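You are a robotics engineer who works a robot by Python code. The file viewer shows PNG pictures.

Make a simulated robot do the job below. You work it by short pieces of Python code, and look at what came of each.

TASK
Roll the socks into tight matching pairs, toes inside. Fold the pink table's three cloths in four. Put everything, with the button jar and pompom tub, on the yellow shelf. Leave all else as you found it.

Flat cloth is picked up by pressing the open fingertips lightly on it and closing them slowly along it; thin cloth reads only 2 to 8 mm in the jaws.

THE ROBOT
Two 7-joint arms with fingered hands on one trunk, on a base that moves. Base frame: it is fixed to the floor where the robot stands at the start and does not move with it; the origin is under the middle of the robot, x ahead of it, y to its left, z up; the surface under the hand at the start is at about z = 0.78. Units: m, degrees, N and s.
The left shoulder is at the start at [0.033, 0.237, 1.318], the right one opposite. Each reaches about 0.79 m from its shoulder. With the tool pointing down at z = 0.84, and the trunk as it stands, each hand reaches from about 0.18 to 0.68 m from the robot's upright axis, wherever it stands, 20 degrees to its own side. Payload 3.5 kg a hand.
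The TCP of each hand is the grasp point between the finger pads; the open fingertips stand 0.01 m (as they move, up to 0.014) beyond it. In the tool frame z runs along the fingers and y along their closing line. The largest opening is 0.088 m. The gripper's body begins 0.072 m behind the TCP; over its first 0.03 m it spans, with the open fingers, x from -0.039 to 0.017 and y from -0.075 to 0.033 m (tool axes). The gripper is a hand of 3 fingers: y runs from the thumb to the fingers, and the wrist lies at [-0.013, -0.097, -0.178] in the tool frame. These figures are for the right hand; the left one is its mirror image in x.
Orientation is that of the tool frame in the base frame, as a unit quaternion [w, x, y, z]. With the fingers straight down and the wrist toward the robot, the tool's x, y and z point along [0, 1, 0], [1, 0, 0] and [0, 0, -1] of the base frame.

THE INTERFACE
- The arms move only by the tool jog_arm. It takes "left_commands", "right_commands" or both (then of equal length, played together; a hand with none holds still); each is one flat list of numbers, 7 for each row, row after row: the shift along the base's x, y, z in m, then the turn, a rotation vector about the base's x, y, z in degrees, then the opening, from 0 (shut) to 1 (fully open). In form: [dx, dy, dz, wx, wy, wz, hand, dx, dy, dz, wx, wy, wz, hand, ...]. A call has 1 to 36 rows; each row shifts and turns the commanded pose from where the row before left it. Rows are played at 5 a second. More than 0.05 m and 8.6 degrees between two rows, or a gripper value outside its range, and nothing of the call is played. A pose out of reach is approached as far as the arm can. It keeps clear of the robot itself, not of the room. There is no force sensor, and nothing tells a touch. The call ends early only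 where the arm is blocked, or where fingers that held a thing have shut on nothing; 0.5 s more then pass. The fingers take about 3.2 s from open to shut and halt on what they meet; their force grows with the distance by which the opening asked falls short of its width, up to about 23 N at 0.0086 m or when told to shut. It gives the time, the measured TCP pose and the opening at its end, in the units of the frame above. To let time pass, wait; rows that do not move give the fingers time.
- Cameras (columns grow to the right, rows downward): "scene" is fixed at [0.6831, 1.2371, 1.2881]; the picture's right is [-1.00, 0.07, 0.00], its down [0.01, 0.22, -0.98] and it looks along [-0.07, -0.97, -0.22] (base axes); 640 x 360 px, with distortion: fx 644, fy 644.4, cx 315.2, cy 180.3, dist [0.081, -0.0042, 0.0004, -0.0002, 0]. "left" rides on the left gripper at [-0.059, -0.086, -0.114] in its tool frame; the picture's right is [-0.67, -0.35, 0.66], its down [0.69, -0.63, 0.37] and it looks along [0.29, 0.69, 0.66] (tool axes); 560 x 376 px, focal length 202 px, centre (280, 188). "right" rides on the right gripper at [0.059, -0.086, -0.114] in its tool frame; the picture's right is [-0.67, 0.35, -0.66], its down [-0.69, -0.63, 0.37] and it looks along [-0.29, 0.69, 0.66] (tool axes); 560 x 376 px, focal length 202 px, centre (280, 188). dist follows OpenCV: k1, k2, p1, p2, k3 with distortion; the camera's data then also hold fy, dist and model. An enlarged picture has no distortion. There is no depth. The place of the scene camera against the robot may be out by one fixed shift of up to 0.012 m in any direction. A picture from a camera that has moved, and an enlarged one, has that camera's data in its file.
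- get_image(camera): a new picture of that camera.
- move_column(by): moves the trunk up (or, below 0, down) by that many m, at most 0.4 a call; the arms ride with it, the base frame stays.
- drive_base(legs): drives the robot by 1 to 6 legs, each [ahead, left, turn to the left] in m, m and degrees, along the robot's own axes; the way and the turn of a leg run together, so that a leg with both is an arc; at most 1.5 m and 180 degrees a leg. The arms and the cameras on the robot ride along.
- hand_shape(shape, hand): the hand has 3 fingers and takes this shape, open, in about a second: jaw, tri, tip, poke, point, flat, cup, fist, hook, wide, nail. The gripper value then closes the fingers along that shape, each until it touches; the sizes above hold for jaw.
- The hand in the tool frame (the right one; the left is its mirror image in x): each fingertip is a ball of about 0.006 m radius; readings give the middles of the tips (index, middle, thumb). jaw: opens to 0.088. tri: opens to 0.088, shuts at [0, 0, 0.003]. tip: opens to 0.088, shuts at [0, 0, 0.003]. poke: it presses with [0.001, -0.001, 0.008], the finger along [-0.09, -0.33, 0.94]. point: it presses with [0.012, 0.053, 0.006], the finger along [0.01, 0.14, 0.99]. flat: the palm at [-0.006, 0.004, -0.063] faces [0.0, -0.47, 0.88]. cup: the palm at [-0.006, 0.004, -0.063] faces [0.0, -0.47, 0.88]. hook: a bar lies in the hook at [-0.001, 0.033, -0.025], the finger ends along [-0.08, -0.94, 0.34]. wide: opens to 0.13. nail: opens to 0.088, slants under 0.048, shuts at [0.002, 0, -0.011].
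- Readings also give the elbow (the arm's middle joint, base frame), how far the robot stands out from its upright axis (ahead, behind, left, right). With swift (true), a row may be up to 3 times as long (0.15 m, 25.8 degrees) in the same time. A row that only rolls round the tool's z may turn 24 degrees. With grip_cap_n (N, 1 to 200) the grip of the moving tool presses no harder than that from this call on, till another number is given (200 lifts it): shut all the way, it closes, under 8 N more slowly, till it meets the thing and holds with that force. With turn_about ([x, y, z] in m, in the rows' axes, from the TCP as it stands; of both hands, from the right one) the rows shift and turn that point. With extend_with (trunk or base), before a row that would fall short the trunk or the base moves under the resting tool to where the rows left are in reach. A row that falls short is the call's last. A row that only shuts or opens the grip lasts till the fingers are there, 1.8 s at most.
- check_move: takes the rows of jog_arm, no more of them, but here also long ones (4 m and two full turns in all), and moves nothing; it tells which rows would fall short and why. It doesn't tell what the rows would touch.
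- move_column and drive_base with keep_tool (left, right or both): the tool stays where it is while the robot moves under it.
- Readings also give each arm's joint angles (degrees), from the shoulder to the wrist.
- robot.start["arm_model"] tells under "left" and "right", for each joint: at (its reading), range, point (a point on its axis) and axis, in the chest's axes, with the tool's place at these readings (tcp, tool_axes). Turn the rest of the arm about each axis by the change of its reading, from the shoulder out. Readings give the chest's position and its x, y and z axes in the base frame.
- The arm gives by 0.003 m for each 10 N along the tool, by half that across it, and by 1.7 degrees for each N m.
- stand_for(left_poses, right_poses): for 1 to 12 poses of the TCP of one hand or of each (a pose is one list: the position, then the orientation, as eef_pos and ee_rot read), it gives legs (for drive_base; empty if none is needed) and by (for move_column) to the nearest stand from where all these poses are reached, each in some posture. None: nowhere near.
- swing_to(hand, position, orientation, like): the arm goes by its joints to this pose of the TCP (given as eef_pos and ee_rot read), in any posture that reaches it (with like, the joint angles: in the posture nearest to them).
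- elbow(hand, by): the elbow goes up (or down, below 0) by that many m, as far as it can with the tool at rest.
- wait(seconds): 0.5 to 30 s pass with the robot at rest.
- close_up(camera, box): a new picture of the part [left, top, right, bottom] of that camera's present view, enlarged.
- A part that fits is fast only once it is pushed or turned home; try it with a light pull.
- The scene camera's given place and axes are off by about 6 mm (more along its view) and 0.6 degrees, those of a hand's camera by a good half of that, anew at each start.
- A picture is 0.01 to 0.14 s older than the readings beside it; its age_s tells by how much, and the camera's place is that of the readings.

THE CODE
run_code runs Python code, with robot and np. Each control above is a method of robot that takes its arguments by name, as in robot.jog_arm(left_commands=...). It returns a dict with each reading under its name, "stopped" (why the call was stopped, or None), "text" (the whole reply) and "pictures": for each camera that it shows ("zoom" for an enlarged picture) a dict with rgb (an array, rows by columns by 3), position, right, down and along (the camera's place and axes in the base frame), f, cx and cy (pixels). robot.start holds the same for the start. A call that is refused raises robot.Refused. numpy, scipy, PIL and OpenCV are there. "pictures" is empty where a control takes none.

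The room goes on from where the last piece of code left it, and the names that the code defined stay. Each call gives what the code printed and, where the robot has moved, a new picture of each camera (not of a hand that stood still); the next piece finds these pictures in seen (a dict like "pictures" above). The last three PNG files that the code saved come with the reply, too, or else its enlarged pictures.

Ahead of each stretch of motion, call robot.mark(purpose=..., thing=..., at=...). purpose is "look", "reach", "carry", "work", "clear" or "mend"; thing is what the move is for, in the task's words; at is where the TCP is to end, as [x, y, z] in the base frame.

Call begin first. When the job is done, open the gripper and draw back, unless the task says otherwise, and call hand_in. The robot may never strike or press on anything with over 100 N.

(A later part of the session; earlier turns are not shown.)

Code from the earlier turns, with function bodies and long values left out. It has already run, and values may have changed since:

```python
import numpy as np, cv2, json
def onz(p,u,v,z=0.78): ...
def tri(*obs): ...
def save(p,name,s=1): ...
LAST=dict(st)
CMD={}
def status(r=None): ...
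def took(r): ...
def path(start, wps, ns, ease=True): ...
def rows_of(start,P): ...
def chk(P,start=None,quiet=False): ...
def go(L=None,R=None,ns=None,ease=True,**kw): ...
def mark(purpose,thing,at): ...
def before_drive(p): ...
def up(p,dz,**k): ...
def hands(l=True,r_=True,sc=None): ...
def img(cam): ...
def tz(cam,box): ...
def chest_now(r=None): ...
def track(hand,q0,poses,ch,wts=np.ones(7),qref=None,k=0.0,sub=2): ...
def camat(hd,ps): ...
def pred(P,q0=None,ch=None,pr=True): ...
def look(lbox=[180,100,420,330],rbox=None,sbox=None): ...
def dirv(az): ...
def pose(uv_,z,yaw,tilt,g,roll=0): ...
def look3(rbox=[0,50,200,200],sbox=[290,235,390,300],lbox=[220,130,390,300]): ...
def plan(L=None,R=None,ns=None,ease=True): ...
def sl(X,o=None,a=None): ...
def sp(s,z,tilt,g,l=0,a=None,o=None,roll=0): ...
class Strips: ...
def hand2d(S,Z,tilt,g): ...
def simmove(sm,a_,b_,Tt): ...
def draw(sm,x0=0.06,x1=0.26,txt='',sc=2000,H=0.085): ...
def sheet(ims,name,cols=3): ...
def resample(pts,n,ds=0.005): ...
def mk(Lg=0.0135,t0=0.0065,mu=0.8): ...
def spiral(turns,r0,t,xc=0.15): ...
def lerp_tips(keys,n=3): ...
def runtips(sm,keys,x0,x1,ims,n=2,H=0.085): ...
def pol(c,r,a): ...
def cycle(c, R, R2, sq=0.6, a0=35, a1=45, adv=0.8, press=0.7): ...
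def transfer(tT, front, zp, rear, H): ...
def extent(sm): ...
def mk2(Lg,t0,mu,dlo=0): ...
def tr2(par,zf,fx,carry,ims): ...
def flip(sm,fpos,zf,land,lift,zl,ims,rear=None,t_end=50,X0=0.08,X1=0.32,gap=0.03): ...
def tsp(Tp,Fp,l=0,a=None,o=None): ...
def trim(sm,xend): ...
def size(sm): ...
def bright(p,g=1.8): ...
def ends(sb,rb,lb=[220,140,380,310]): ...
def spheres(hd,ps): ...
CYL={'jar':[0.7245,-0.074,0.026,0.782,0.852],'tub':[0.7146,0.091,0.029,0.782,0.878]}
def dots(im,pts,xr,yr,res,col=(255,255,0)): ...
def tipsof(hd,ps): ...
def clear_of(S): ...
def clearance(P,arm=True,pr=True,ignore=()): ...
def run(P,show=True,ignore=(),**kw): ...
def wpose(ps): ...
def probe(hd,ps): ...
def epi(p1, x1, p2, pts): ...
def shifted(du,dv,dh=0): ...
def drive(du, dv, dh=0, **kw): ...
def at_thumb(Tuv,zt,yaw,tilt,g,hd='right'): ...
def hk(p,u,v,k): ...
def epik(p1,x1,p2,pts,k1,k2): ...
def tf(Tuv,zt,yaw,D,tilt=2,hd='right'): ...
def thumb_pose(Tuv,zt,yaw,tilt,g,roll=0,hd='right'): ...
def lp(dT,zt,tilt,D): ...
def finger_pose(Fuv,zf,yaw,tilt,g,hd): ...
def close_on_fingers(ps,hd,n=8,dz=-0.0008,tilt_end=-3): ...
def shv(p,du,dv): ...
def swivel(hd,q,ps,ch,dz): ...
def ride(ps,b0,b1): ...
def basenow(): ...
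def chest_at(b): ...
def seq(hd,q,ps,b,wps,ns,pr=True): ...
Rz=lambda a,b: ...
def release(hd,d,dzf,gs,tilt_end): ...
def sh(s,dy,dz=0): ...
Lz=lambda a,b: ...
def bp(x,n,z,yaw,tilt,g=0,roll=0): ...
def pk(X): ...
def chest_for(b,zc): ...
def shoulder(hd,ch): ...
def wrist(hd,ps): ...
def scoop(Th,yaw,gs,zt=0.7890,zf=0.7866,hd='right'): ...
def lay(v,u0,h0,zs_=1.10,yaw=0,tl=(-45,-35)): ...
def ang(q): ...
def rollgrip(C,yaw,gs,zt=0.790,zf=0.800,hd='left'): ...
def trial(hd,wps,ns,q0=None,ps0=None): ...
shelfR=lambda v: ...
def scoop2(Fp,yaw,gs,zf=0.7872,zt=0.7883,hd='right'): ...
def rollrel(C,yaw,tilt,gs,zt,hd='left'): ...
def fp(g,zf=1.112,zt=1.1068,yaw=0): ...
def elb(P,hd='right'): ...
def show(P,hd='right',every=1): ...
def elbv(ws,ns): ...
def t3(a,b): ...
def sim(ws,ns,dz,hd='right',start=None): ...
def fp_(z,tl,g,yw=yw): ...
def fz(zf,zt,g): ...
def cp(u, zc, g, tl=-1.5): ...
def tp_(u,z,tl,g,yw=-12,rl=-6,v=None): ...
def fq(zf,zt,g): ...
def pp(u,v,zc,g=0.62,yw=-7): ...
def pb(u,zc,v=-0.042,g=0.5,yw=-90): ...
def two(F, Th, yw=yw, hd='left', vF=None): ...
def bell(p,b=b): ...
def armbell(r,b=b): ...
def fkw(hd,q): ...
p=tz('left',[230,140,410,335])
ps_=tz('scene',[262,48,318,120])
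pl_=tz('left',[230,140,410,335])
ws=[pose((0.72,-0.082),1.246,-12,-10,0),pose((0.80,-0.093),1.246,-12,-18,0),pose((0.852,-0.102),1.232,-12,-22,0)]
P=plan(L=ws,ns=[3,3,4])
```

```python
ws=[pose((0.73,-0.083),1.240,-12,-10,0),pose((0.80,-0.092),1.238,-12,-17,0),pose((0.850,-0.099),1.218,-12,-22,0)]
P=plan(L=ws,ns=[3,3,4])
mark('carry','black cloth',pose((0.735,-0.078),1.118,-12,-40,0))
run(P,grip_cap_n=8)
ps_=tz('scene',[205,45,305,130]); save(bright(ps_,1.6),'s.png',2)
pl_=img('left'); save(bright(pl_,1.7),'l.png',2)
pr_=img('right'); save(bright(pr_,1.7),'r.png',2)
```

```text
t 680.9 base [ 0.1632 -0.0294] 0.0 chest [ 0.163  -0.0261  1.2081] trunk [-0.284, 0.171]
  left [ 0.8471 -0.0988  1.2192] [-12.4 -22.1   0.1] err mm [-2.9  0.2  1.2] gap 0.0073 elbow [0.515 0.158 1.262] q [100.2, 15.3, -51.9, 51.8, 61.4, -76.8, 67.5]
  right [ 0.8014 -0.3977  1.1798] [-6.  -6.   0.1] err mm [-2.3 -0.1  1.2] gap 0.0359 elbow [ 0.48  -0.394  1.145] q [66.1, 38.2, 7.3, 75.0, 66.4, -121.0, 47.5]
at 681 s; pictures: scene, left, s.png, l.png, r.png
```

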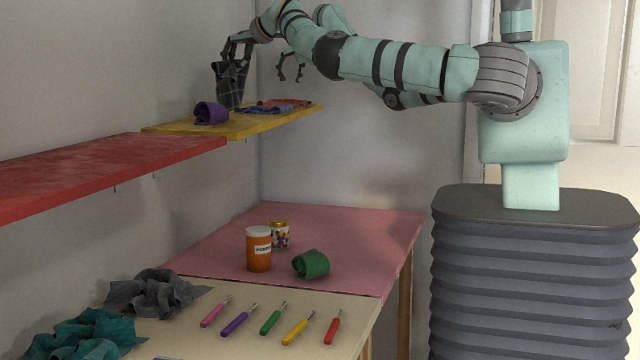

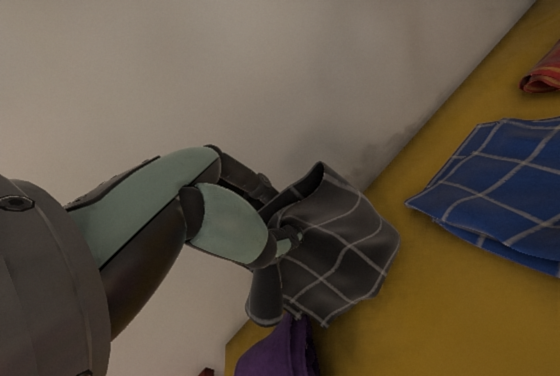

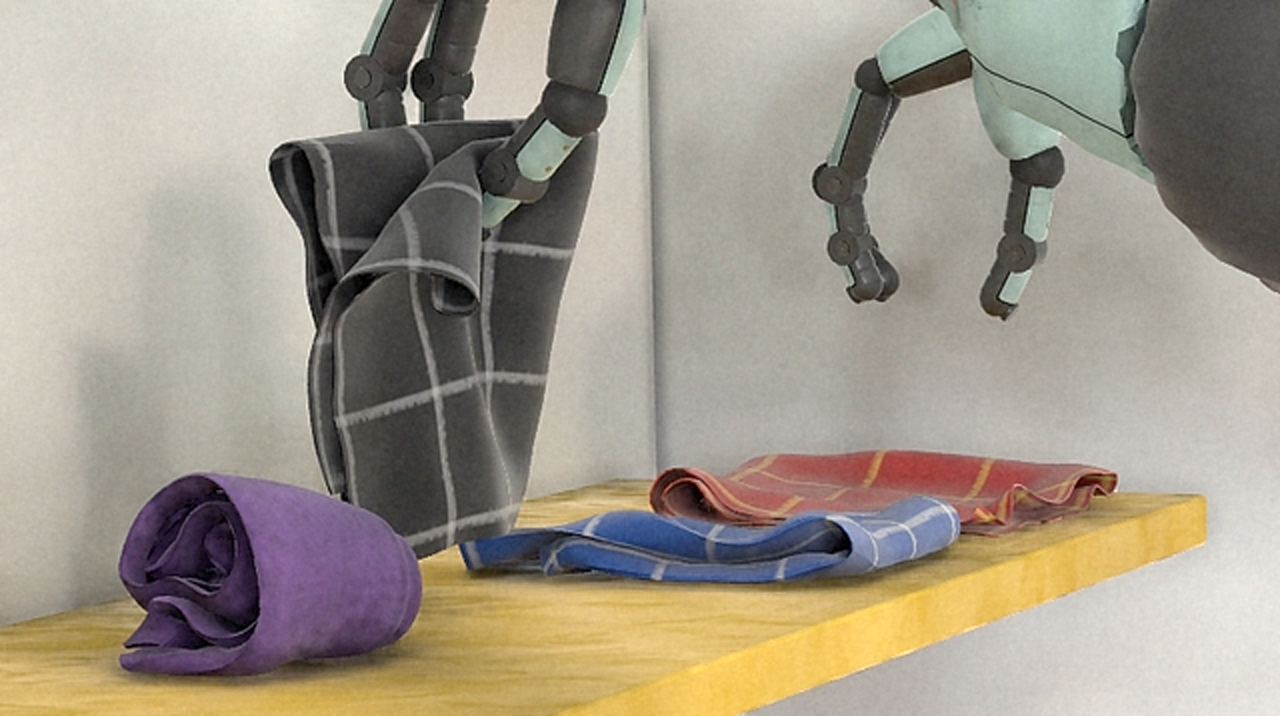

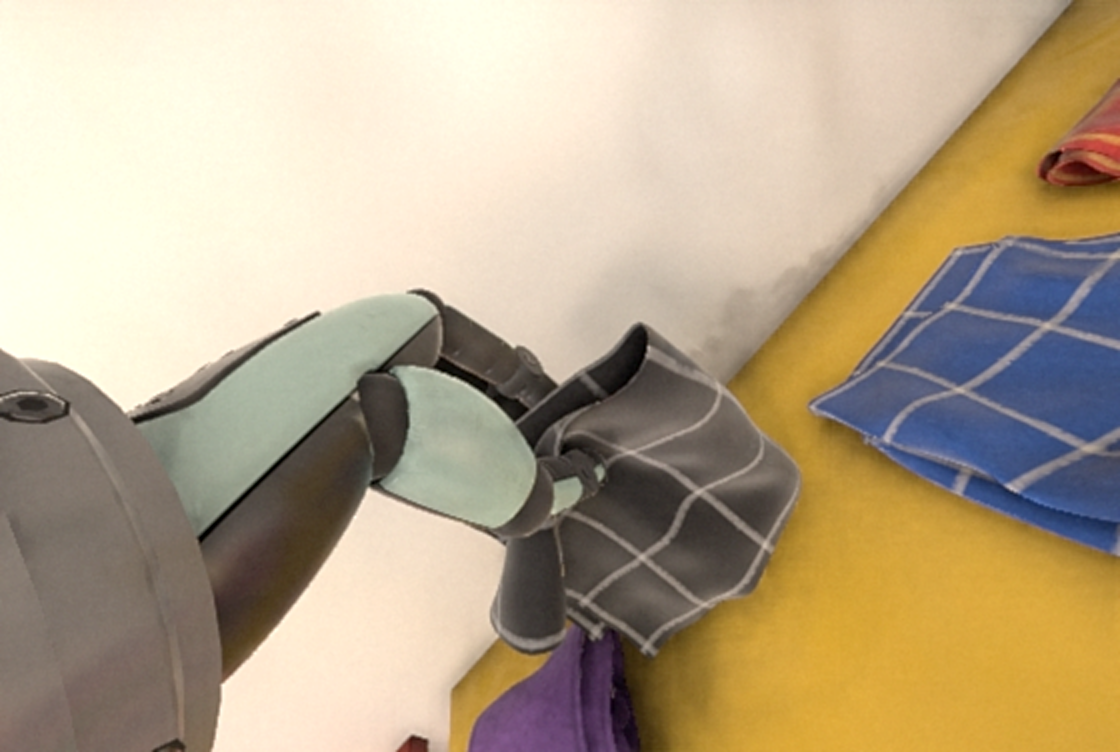

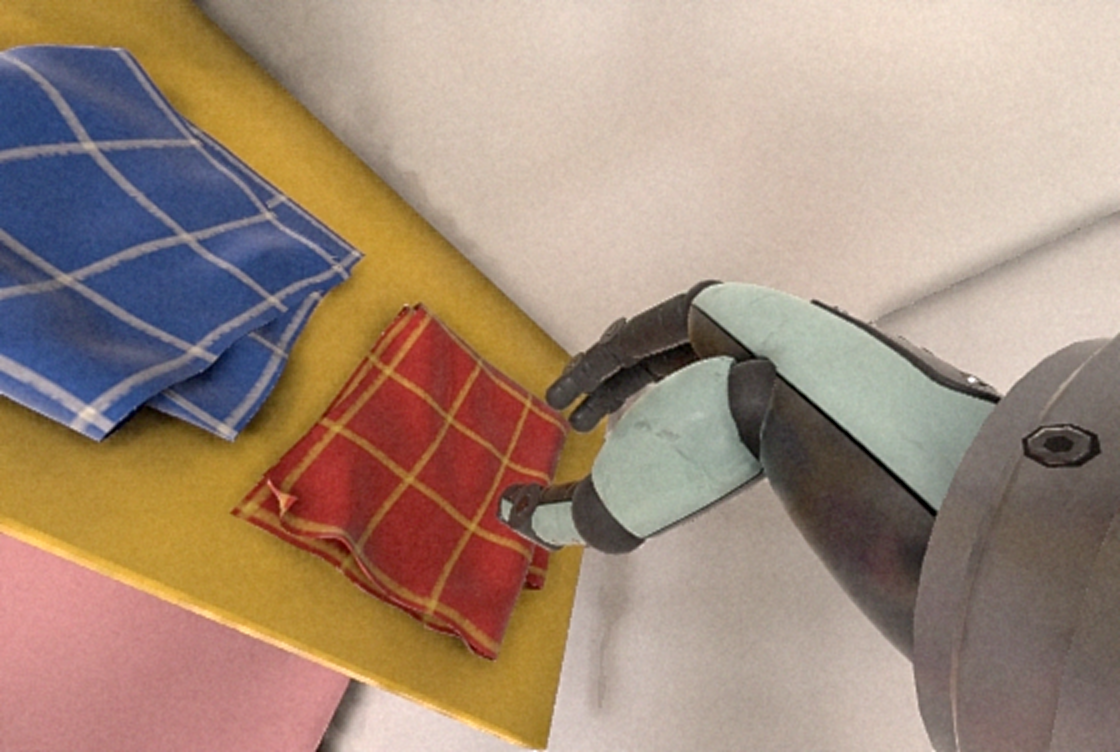

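```python
ws=[pose((0.842,-0.098),1.203,-11,-26,0),pose((0.820,-0.097),1.189,-10,-30,0),pose((0.792,-0.095),1.170,-8,-35,0),pose((0.760,-0.093),1.152,-6,-40,0),pose((0.732,-0.092),1.140,-4,-44,0),pose((0.719,-0.091),1.120,-4,-48,0)]
P=plan(L=ws,ns=[3,2,2,2,2,3]); clearance(P); chk(P)
print(tipsof('left',ws[-1]))
```

```text
left clear {'shelf(f)': (0.02, 13)} elbow end [0.51 0.22 1.13] q [  75.   20.  -65.  102.   24. -109.  116.] ikerr 0.0
left 14 rows, max step 0.0186 2.8
every row is in reach
[[ 0.7247 -0.0984  1.1225]
 [ 0.726  -0.0805  1.1225]
 [ 0.7165 -0.0908  1.1142]]
at 681 s; pictures: scene
```

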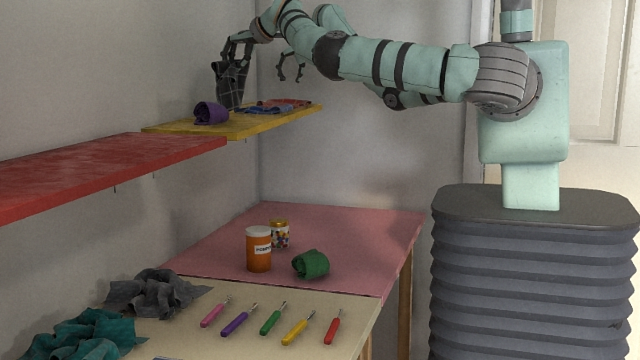

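```python
P=plan(L=ws[:4],ns=[3,2,2,3])
run(P,grip_cap_n=8)
ps_=tz('scene',[215,60,305,130]); save(bright(ps_,1.6),'s.png',2)
pl_=img('left'); save(bright(pl_,1.7),'l.png',2)
```

```text
t 684.3 base [ 0.1632 -0.0294] 0.0 chest [ 0.1629 -0.0259  1.207 ] trunk [-0.284, 0.171]
  left [ 0.7568 -0.0929  1.1531] [ -5.8 -39.9  -0.1] err mm [-3.2  0.1  1.1] gap 0.0073 elbow [0.518 0.217 1.169] q [82.0, 21.4, -58.9, 94.8, 35.8, -100.3, 105.6]
  right [ 0.8016 -0.3975  1.1798] [-6.  -6.   0.1] err mm [-2.2  0.1  1.2] gap 0.0359 elbow [ 0.48  -0.394  1.144] q [66.2, 38.3, 7.3, 74.9, 66.4, -121.1, 47.5]
at 684 s; pictures: scene, left, s.png, l.png
```

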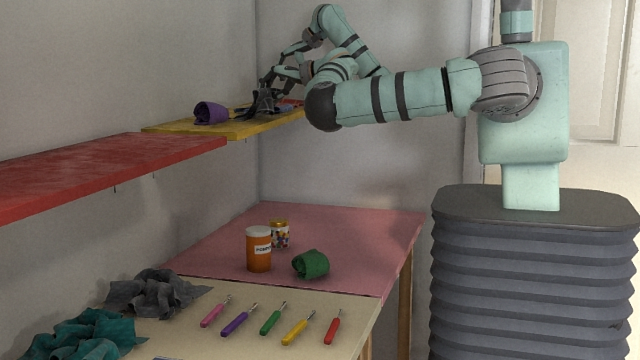

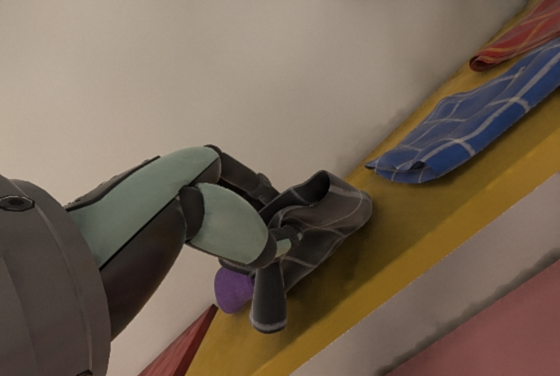

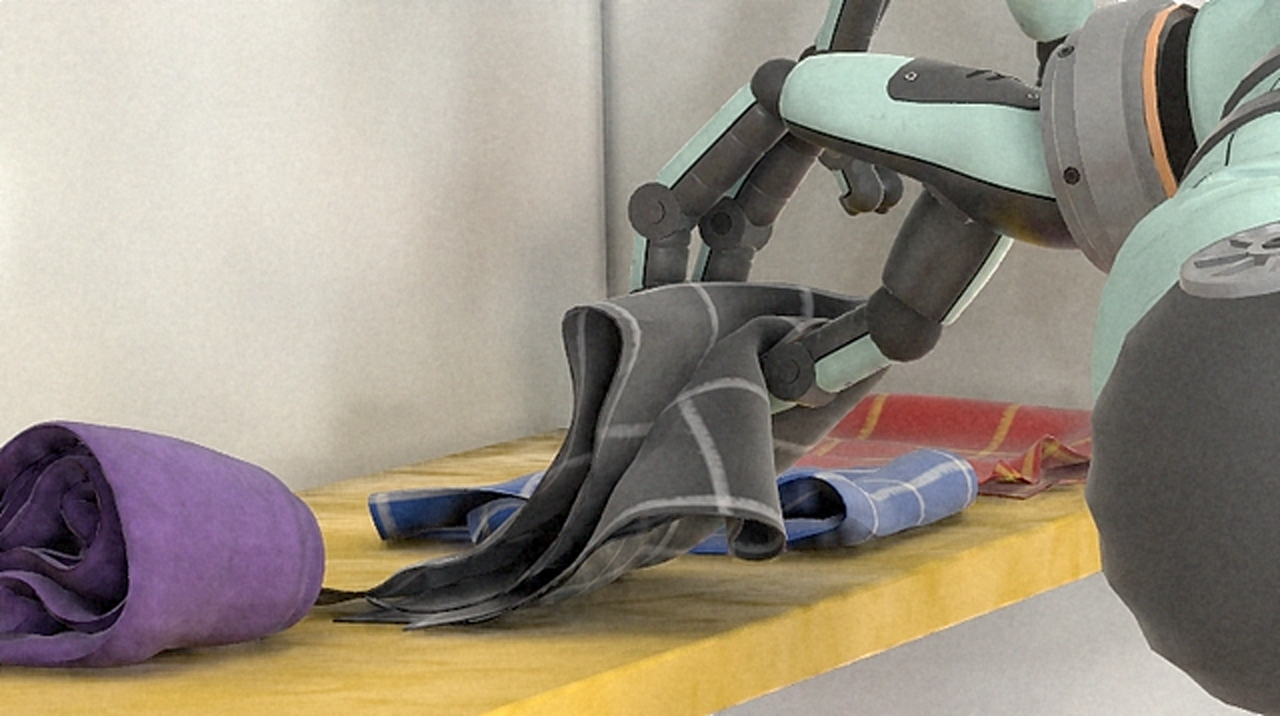

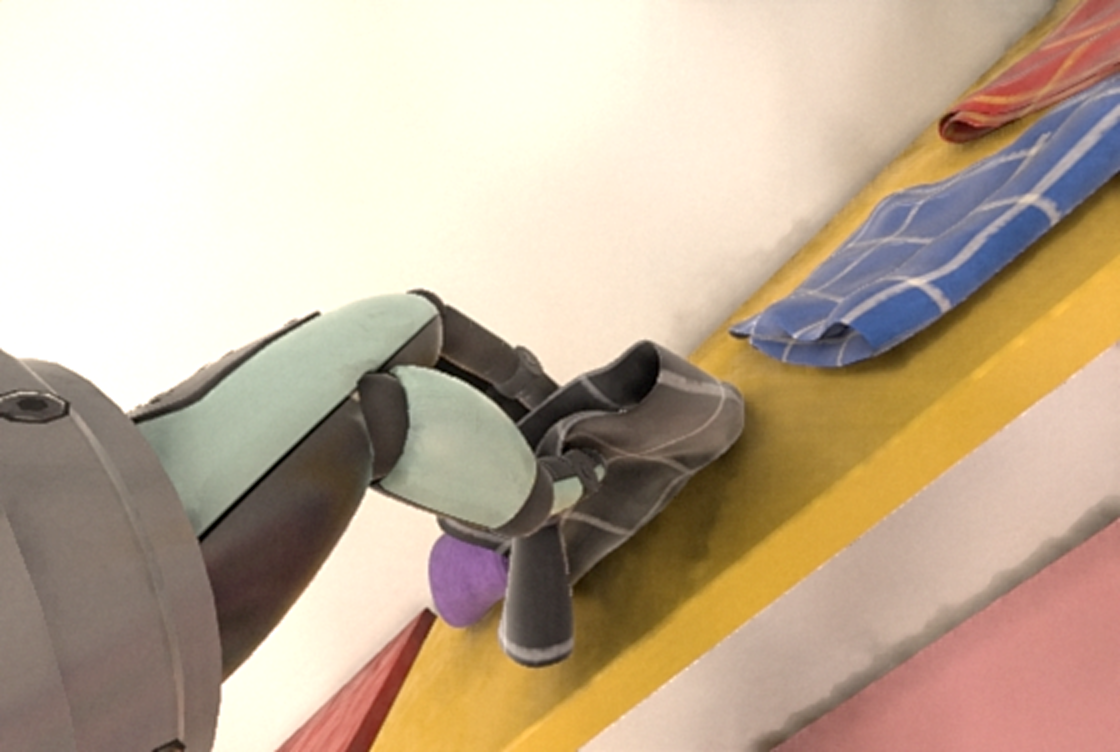

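```python
print(tri(hk(ps_,757,556,2),hk(pl_,535,664,2)))
for n,xy in dict(h1=(335,621),h2=(405,628),h3=(320,595)).items(): print(n,onz(ps_,xy[0]/2,xy[1]/2,1.102))
```

```text
(array([ 0.7285, -0.0388,  1.12  ]), [0.0012, 0.0012])
h1 [ 0.8282 -0.0273  1.102 ]
h2 [ 0.8073 -0.0194  1.102 ]
h3 [ 0.8523 -0.0735  1.102 ]
at 684 s; pictures: none, as the robot has not moved
```

```python
w1=pose((0.742,-0.092),1.138,-5,-46,0); w2=pose((0.731,-0.092),1.119,-4,-54,0)
print(tipsof('left',w2))
r1=finger_pose((0.739,-0.090),1.119,-4,-50,0.25,'left')
r2=finger_pose((0.745,-0.090),1.114,-4,-40,0.6,'left')
r3=finger_pose((0.747,-0.090),1.113,-4,-25,0.85,'left')
for r_ in (r1,r2,r3): print(np.round(r_,3),tipsof('left',r_)[2])
P=plan(L=[w1,w2,r1,r2,r3],ns=[2,3,4,5,4]); clearance(P); chk(P)
ch=chest_now(); sim([w1,w2,r1,r2,r3],[2,3,4,5,4],0.0,hd='left')
```

```text
[[ 0.7365 -0.0994  1.1221]
 [ 0.7377 -0.0814  1.1221]
 [ 0.7291 -0.0919  1.113 ]]
[  0.726  -0.091   1.108  -4.    -50.      0.      0.25 ] [ 0.7163 -0.0904  1.0936]
[  0.718  -0.09    1.095  -4.    -40.      0.      0.6  ] [ 0.6947 -0.0885  1.0731]
[  0.706  -0.089   1.097  -4.    -25.      0.      0.85 ] [ 0.668  -0.0865  1.0772]
left clear {'shelf(f)': (0.006, 17)} elbow end [0.51 0.2  1.12] q [  74.   16.  -52.   99.   49. -116.  107.] ikerr 0.0
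left 18 rows, max step 0.0125 4.6
every row is in reach
   [0.742, -0.092, 1.138, -5.0, -46.0, 0.0, 0.0] err 0.0000 elb v 0.129 z 1.147 [79.0, 21.0, -63.0, 98.0, 27.0, -103.0, 111.0] sw 0.428
   [0.731, -0.092, 1.119, -4.0, -54.0, 0.0, 0.0] err 0.0000 elb v 0.128 z 1.126 [75.0, 20.0, -68.0, 100.0, 15.0, -105.0, 118.0] sw 0.423
   [0.726, -0.091, 1.108, -4.0, -50.0, 0.0, 0.25] err 0.0000 elb v 0.128 z 1.121 [74.0, 20.0, -67.0, 101.0, 19.0, -106.0, 116.0] sw 0.420
   [0.718, -0.09, 1.095, -4.0, -40.0, 0.0, 0.6] err 0.0000 elb v 0.126 z 1.117 [73.0, 19.0, -62.0, 101.0, 30.0, -109.0, 112.0] sw 0.418
   [0.706, -0.089, 1.097, -4.0, -25.0, 0.0, 0.85] err 0.0000 elb v 0.116 z 1.121 [74.0, 16.0, -52.0, 99.0, 49.0, -116.0, 107.0] sw 0.426
at 684 s; pictures: scene
```

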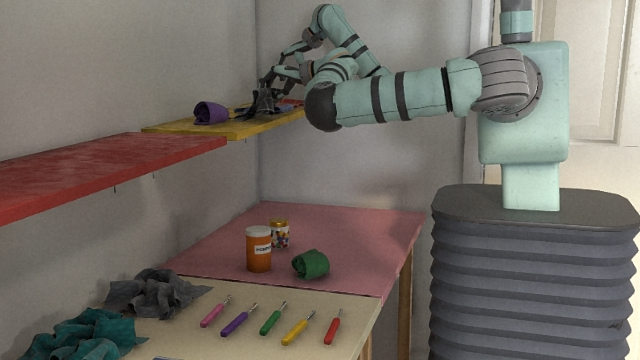

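```python
P=plan(L=[w1,w2],ns=[3,4])
run(P,grip_cap_n=8)
ps_=tz('scene',[225,75,305,135]); save(bright(ps_,1.6),'s.png',2)
pl_=img('left'); save(bright(pl_,1.7),'l.png',2)
```

```text
t 686.2 base [ 0.1632 -0.0294] 0.0 chest [ 0.1622 -0.0258  1.209 ] trunk [-0.284, 0.171]
  left [ 0.728  -0.0915  1.1207] [ -4.1 -54.1  -0.1] err mm [-3.   0.5  1.7] gap 0.0073 elbow [0.506 0.223 1.126] q [74.5, 20.3, -67.8, 101.1, 15.0, -105.8, 117.4]
  right [ 0.8016 -0.3974  1.1798] [-6.  -6.   0.1] err mm [-2.2  0.2  1.2] gap 0.0359 elbow [ 0.479 -0.393  1.145] q [66.0, 38.2, 7.2, 74.8, 66.2, -120.7, 47.3]
at 686 s; pictures: scene, left, s.png, l.png
```

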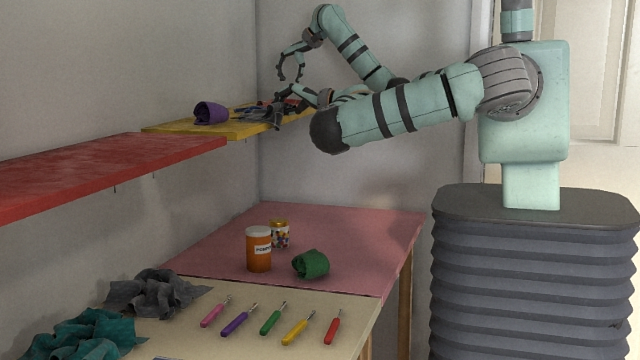

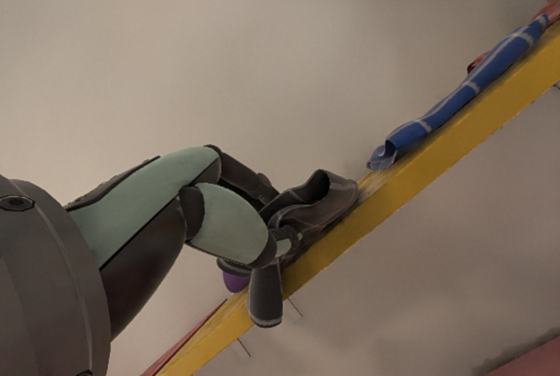

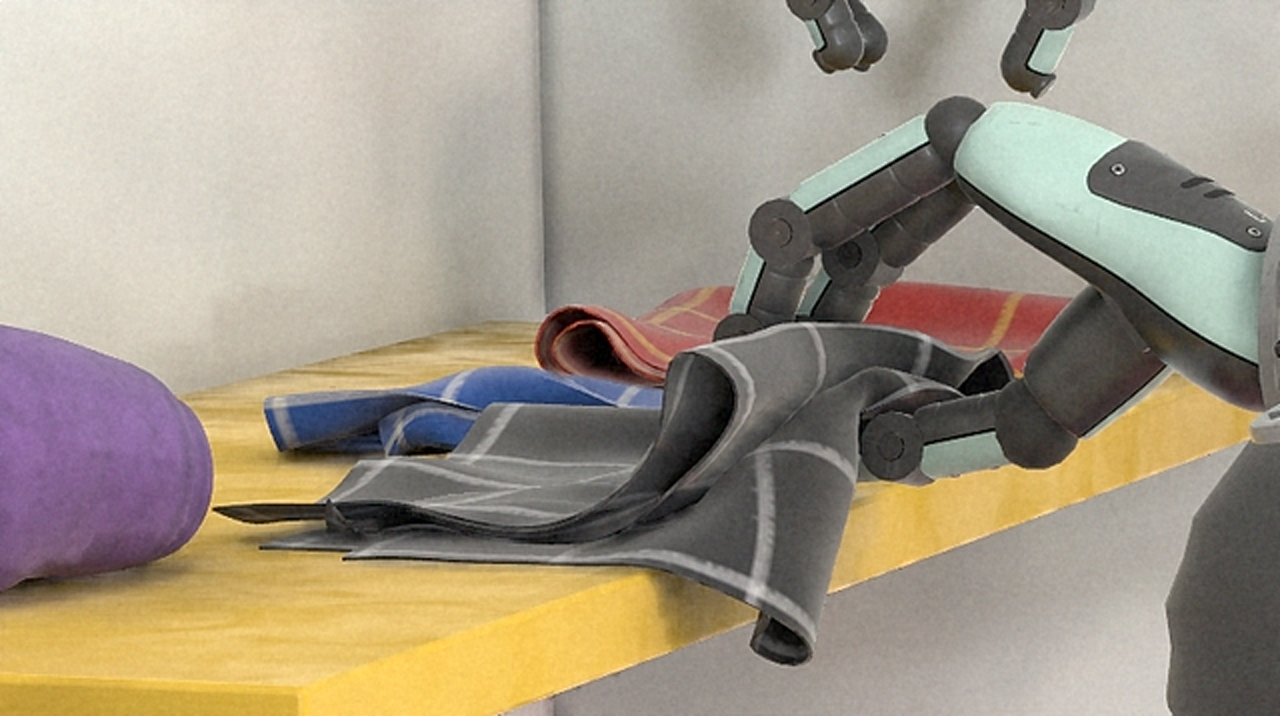

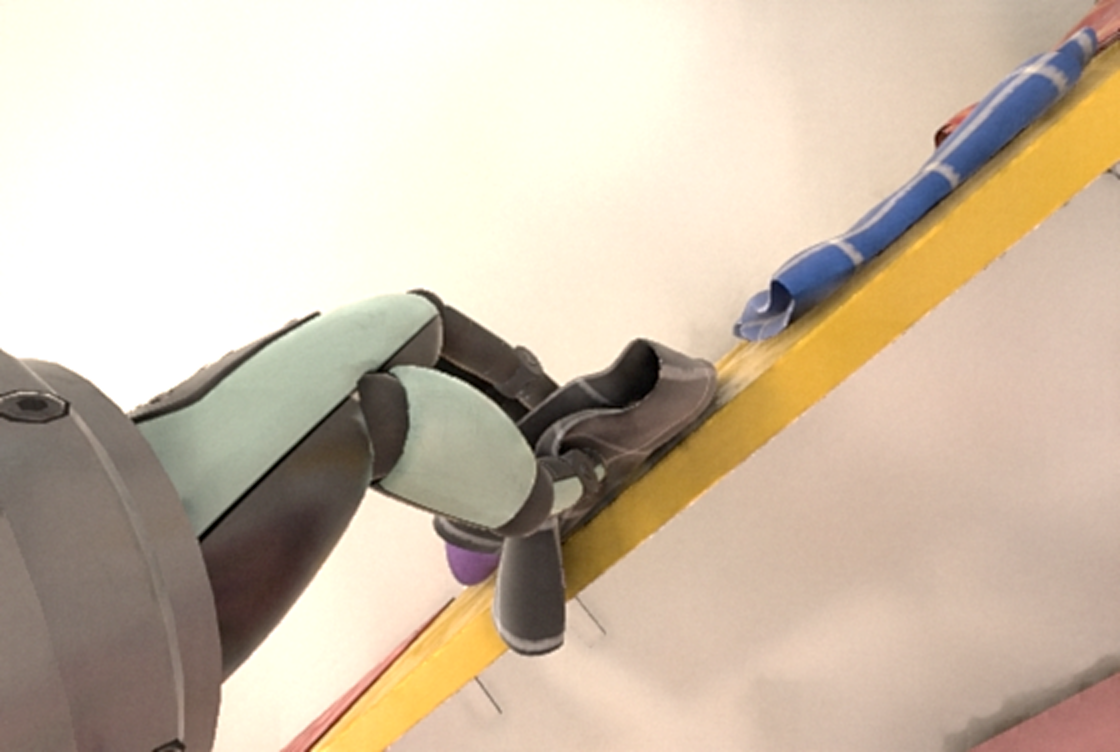

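```python
r1=finger_pose((0.739,-0.090),1.117,-4,-53,0.25,'left')
r2=finger_pose((0.744,-0.090),1.111,-4,-46,0.6,'left')
r3=finger_pose((0.746,-0.090),1.110,-4,-30,0.85,'left')
P=plan(L=[r1,r2,r3],ns=[4,5,4]); clearance(P)
mark('clear','black cloth',r3)
try: run(P,ignore=('shelf(f)',))
except Exception as e: print('EXC',e); status()
ps_=tz('scene',[225,75,305,135]); save(bright(ps_,1.6),'s.png',2)
pl_=img('left'); save(bright(pl_,1.7),'l.png',2)
```

```text
left clear {'shelf(f)': (0.004, 12)} elbow end [0.5  0.21 1.12] q [  72.   17.  -56.  100.   41. -113.  109.] ikerr 0.0
t 689.2 base [ 0.1632 -0.0294] 0.0 chest [ 0.1623 -0.026   1.2086] trunk [-0.284, 0.171]
  left [ 0.7037 -0.0892  1.0923] [ -4.4 -29.9  -0.2] err mm [-3.2  0.1  1.4] gap 0.0761 elbow [0.503 0.212 1.116] q [72.3, 17.1, -55.6, 102.0, 42.4, -114.8, 109.0]
  right [ 0.8015 -0.3975  1.1798] [-6.  -6.   0.1] err mm [-2.2  0.   1.2] gap 0.0359 elbow [ 0.48  -0.393  1.145] q [66.0, 38.2, 7.2, 74.8, 66.2, -120.8, 47.4]
at 689 s; pictures: scene, left, s.png, l.png
```

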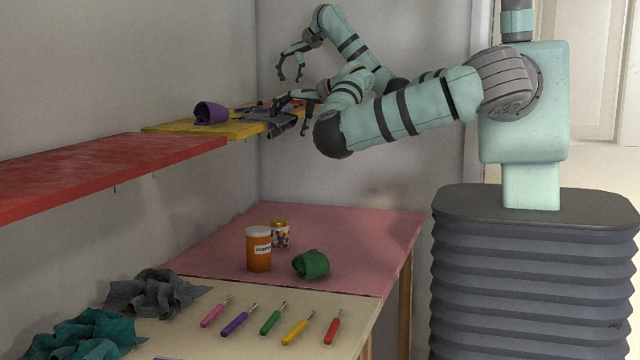

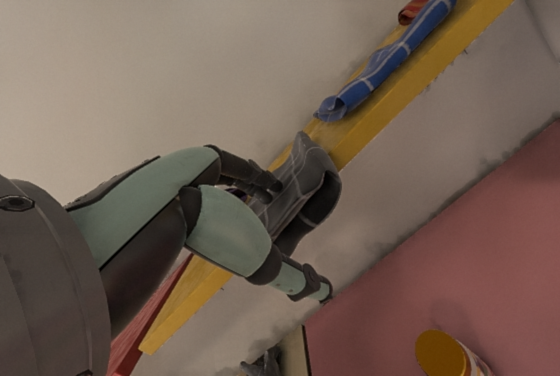

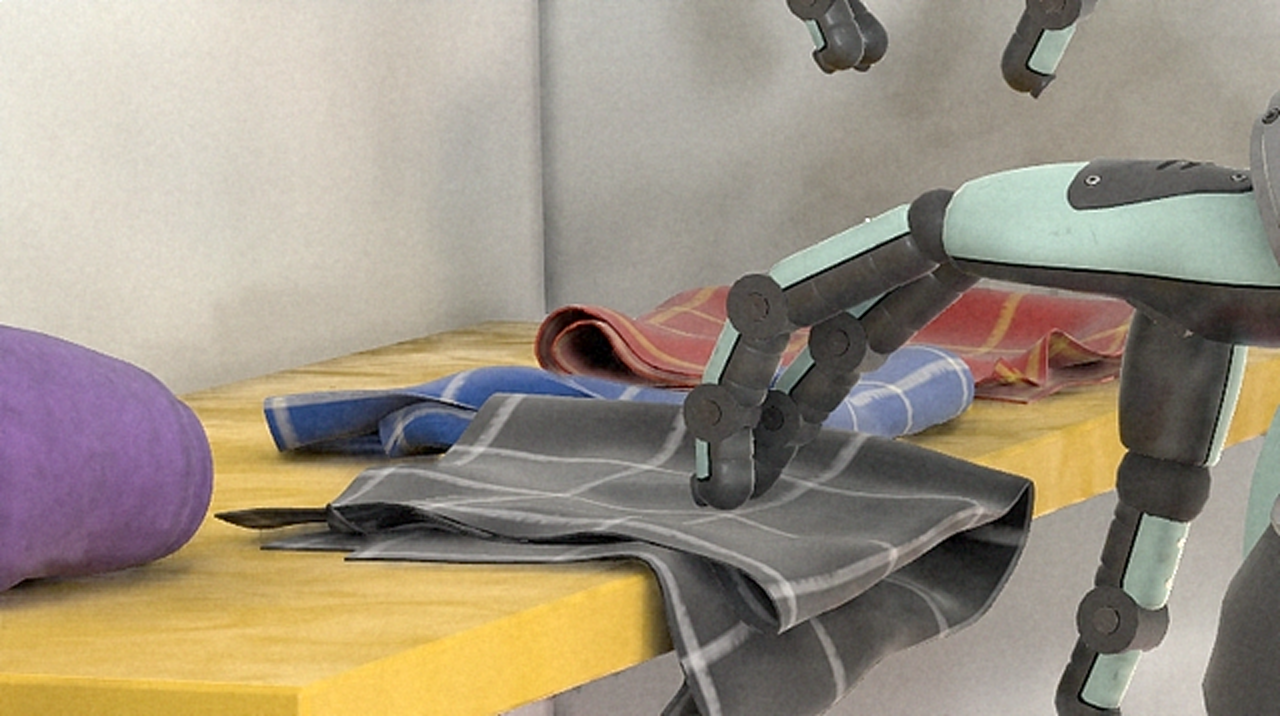

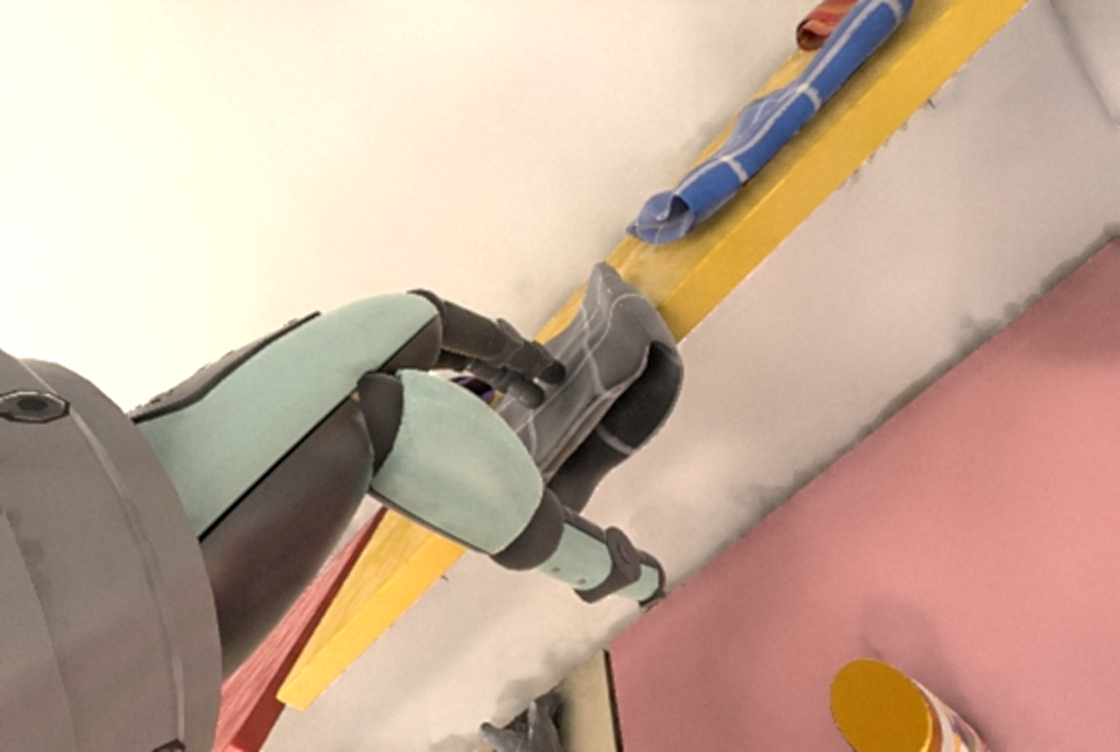

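```python
print('tube near',tri(hk(ps_,1030,483,2),hk(pl_,655,343,2)))
print('tube far',tri(hk(ps_,495,395,2),hk(pl_,600,263,2)))
for n,xy,z in (('h1',(262,548),1.102),('h2',(345,560),1.102),('top',(215,515),1.108),('edge',(650,558),1.102)): print(n,onz(ps_,xy[0]/2,xy[1]/2,z))
print(tipsof('left',CMD['left']), LAST.get('left_fingertips',None) if hasattr(LAST,'get') else None)
print([k for k in LAST.keys()])
s0=finger_pose((0.747,-0.090),1.1065,-4,-29,0.85,'left')
s1=finger_pose((0.778,-0.094),1.1065,-4,-21,0.92,'left')
s2=finger_pose((0.810,-0.098),1.1065,-4,-12,0.98,'left')
for r_ in (s0,s1,s2): print(np.round(r_,3),tipsof('left',r_)[2])
P=plan(L=[s0,s1,s2],ns=[2,5,5]); clearance(P); chk(P)
```

```text
tube near (array([ 0.6938, -0.1347,  1.1062]), [0.0006, 0.0006])
tube far (array([ 0.8173, -0.1465,  1.12  ]), [0.0005, 0.0005])
h1 [ 0.8196 -0.0257  1.102 ]
h2 [ 0.7962 -0.0123  1.102 ]
top [ 0.8304 -0.0277  1.108 ]
edge [ 0.7395 -0.0314  1.102 ]
[[ 0.7454 -0.099   1.11  ]
 [ 0.7466 -0.081   1.11  ]
 [ 0.6704 -0.0867  1.0675]] [[-0.0052, 0.0444, 0.0044], [0.0089, 0.0434, 0.004], [-0.0006, -0.0431, 0.0029]]
['stopped', 'text', 'time_s', 'left_eef_pos', 'left_ee_rot', 'left_finger_gap', 'left_shape', 'left_fingertips', 'left_joint angles', 'left_elbow', 'right_eef_pos', 'right_ee_rot', 'right_finger_gap', 'right_shape', 'right_fingertips', 'right_joint angles', 'right_elbow', 'trunk travel left (down, up)', 'robot x, y, heading', 'stands out', 'chest position', 'chest axes', 'pictures', 'arm_model', "left joints allow a turn about the tool's z of", "right joints allow a turn about the tool's z of", 'stopped in row 17 (right hand)', 'stopped in row 5 (right hand)', 'stopped in row 10 (right hand)', 'stopped in row 4 (left hand)']
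[  0.708  -0.089   1.088  -4.    -29.      0.      0.85 ] [ 0.6706 -0.0867  1.0653]
[  0.734  -0.093   1.093  -4.    -21.      0.      0.92 ] [ 0.6909 -0.0899  1.0741]
[  0.761  -0.097   1.099  -4.    -12.      0.      0.98 ] [ 0.7138 -0.0933  1.0871]
left clear {'shelf': (0.028, 11), 'shelf(f)': (-0.0, 10)} elbow end [0.52 0.17 1.17] q [  83.   13.  -49.   75.   59. -105.   93.] ikerr 0.0
left 12 rows, max step 0.0069 2.2
every row is in reach
at 689 s; pictures: scene
```

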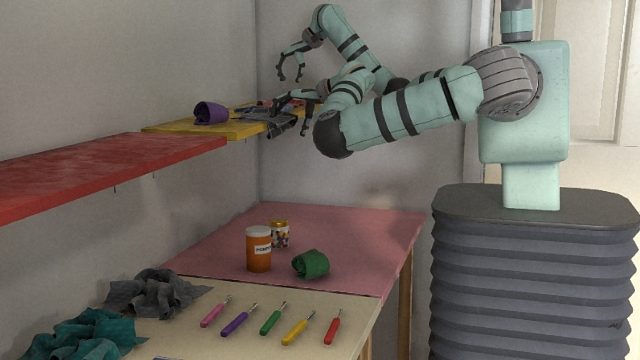

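```python
s0=finger_pose((0.747,-0.090),1.1055,-4,-29,0.85,'left')
s1=finger_pose((0.778,-0.096),1.1055,-4,-23,0.85,'left')
s2=finger_pose((0.812,-0.102),1.1055,-4,-8,0.95,'left')
mark('carry','black cloth',s2)
P=plan(L=[s0,s1],ns=[2,6])
try: run(P,ignore=('shelf(f)',))
except Exception as e: print('EXC',e); status()
ps_=tz('scene',[225,75,305,135]); save(bright(ps_,1.6),'s.png',2)
pl_=img('left'); save(bright(pl_,1.7),'l.png',2)
```

```text
t 691.3 base [ 0.1632 -0.0294] 0.0 chest [ 0.1625 -0.0259  1.2073] trunk [-0.284, 0.171]
  left [ 0.7336 -0.0951  1.093 ] [ -4.2 -23.2   0. ] err mm [-3.3  0.   1.7] gap 0.0745 elbow [0.51  0.198 1.139] q [77.2, 16.0, -53.5, 91.4, 49.0, -109.1, 103.4]
  right [ 0.8013 -0.3975  1.1799] [-6.  -6.   0.1] err mm [-2.5  0.   1.3] gap 0.0359 elbow [ 0.48  -0.394  1.144] q [66.2, 38.3, 7.3, 74.8, 66.4, -121.0, 47.5]
at 691 s; pictures: scene, left, s.png, l.png
```

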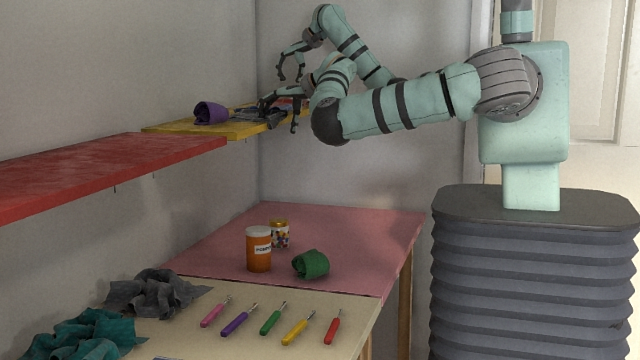

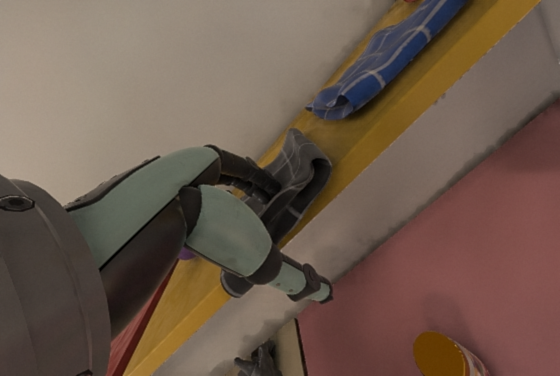

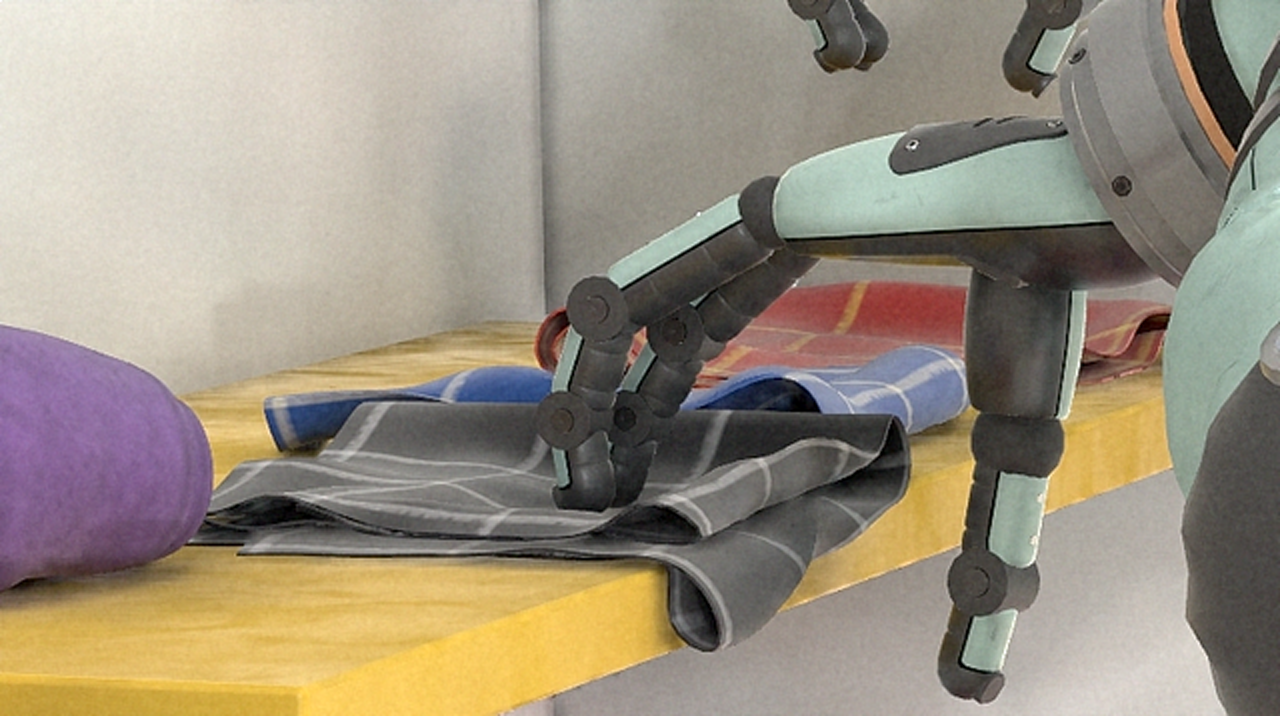

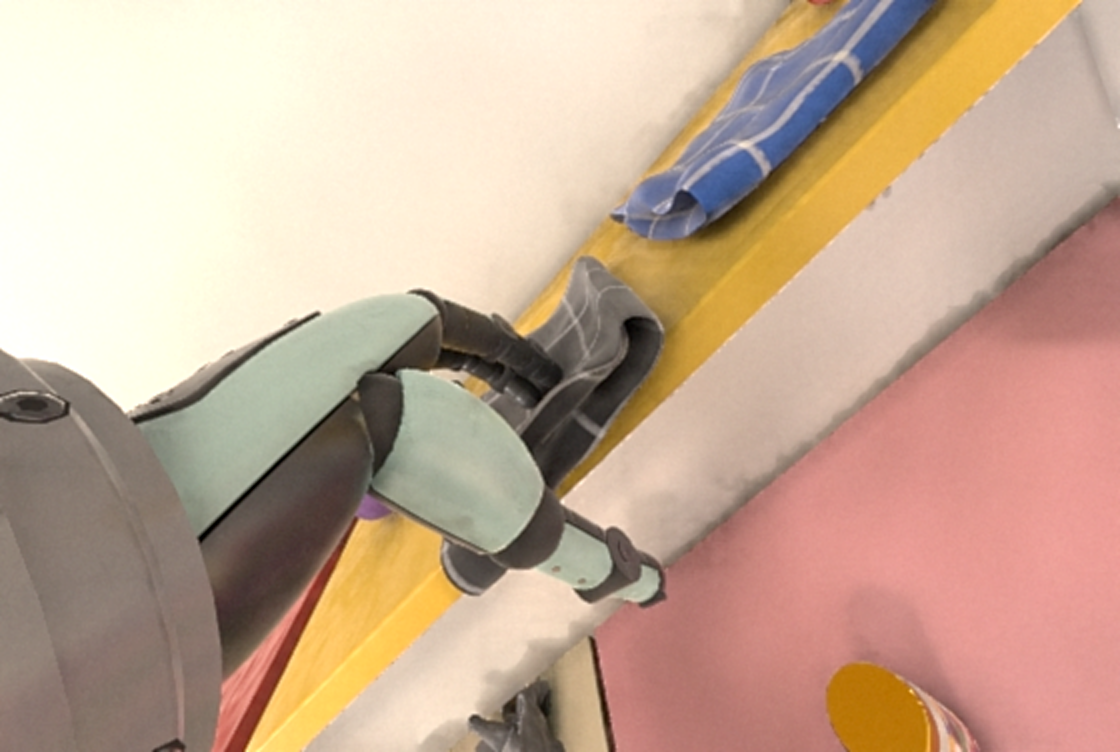

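```python
s15=finger_pose((0.798,-0.100),1.1055,-7,-13,0.94,'left')
s2=finger_pose((0.818,-0.104),1.1055,-10,-3,1.0,'left')
for r_ in (s15,s2): print(np.round(r_,3),tipsof('left',r_)[2])
P=plan(L=[s15,s2],ns=[4,5]); clearance(P); chk(P)
ch=chest_now(); sim([s15,s2],[4,5],0.0,hd='left')
try: run(P,ignore=('shelf(f)',))
except Exception as e: print('EXC',e); status()
ps_=tz('scene',[205,75,295,135]); save(bright(ps_,1.6),'s.png',2)
pl_=img('left'); save(bright(pl_,1.7),'l.png',2)
```

```text
[  0.751  -0.096   1.098  -7.    -13.      0.      0.94 ] [ 0.7059 -0.0907  1.0852]
[  0.768  -0.097   1.106 -10.     -3.      0.      1.   ] [ 0.7193 -0.0886  1.1013]
left clear {'blue': (0.043, 8), 'shelf': (0.032, 5), 'shelf(f)': (-0.001, 8)} elbow end [0.52 0.16 1.19] q [  87.   12.  -46.   65.   70. -102.   80.] ikerr 0.0
left 9 rows, max step 0.0048 3.2
every row is in reach
   [0.751, -0.096, 1.098, -7.0, -13.0, 0.0, 0.94] err 0.0000 elb v 0.108 z 1.161 [82.0, 15.0, -50.0, 80.0, 60.0, -104.0, 93.0] sw 0.487
   [0.768, -0.097, 1.106, -10.0, -3.0, 0.0, 1.0] err 0.0000 elb v 0.096 z 1.189 [87.0, 12.0, -46.0, 65.0, 70.0, -102.0, 80.0] sw 0.527
t 693.6 base [ 0.1631 -0.0294] 0.0 chest [ 0.1628 -0.0261  1.2072] trunk [-0.284, 0.171]
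  left [ 0.7657 -0.0978  1.1078] [-10.2  -3.3  -0. ] err mm [-2.6 -0.6  1.9] gap 0.0826 elbow [0.516 0.166 1.186] q [86.5, 12.3, -44.9, 67.0, 69.6, -103.6, 81.4]
  right [ 0.8015 -0.3976  1.1797] [-6.  -6.   0.1] err mm [-2.2 -0.1  1.1] gap 0.0359 elbow [ 0.48  -0.394  1.144] q [66.2, 38.3, 7.3, 74.9, 66.4, -121.1, 47.5]
at 694 s; pictures: scene, left, s.png, l.png
```

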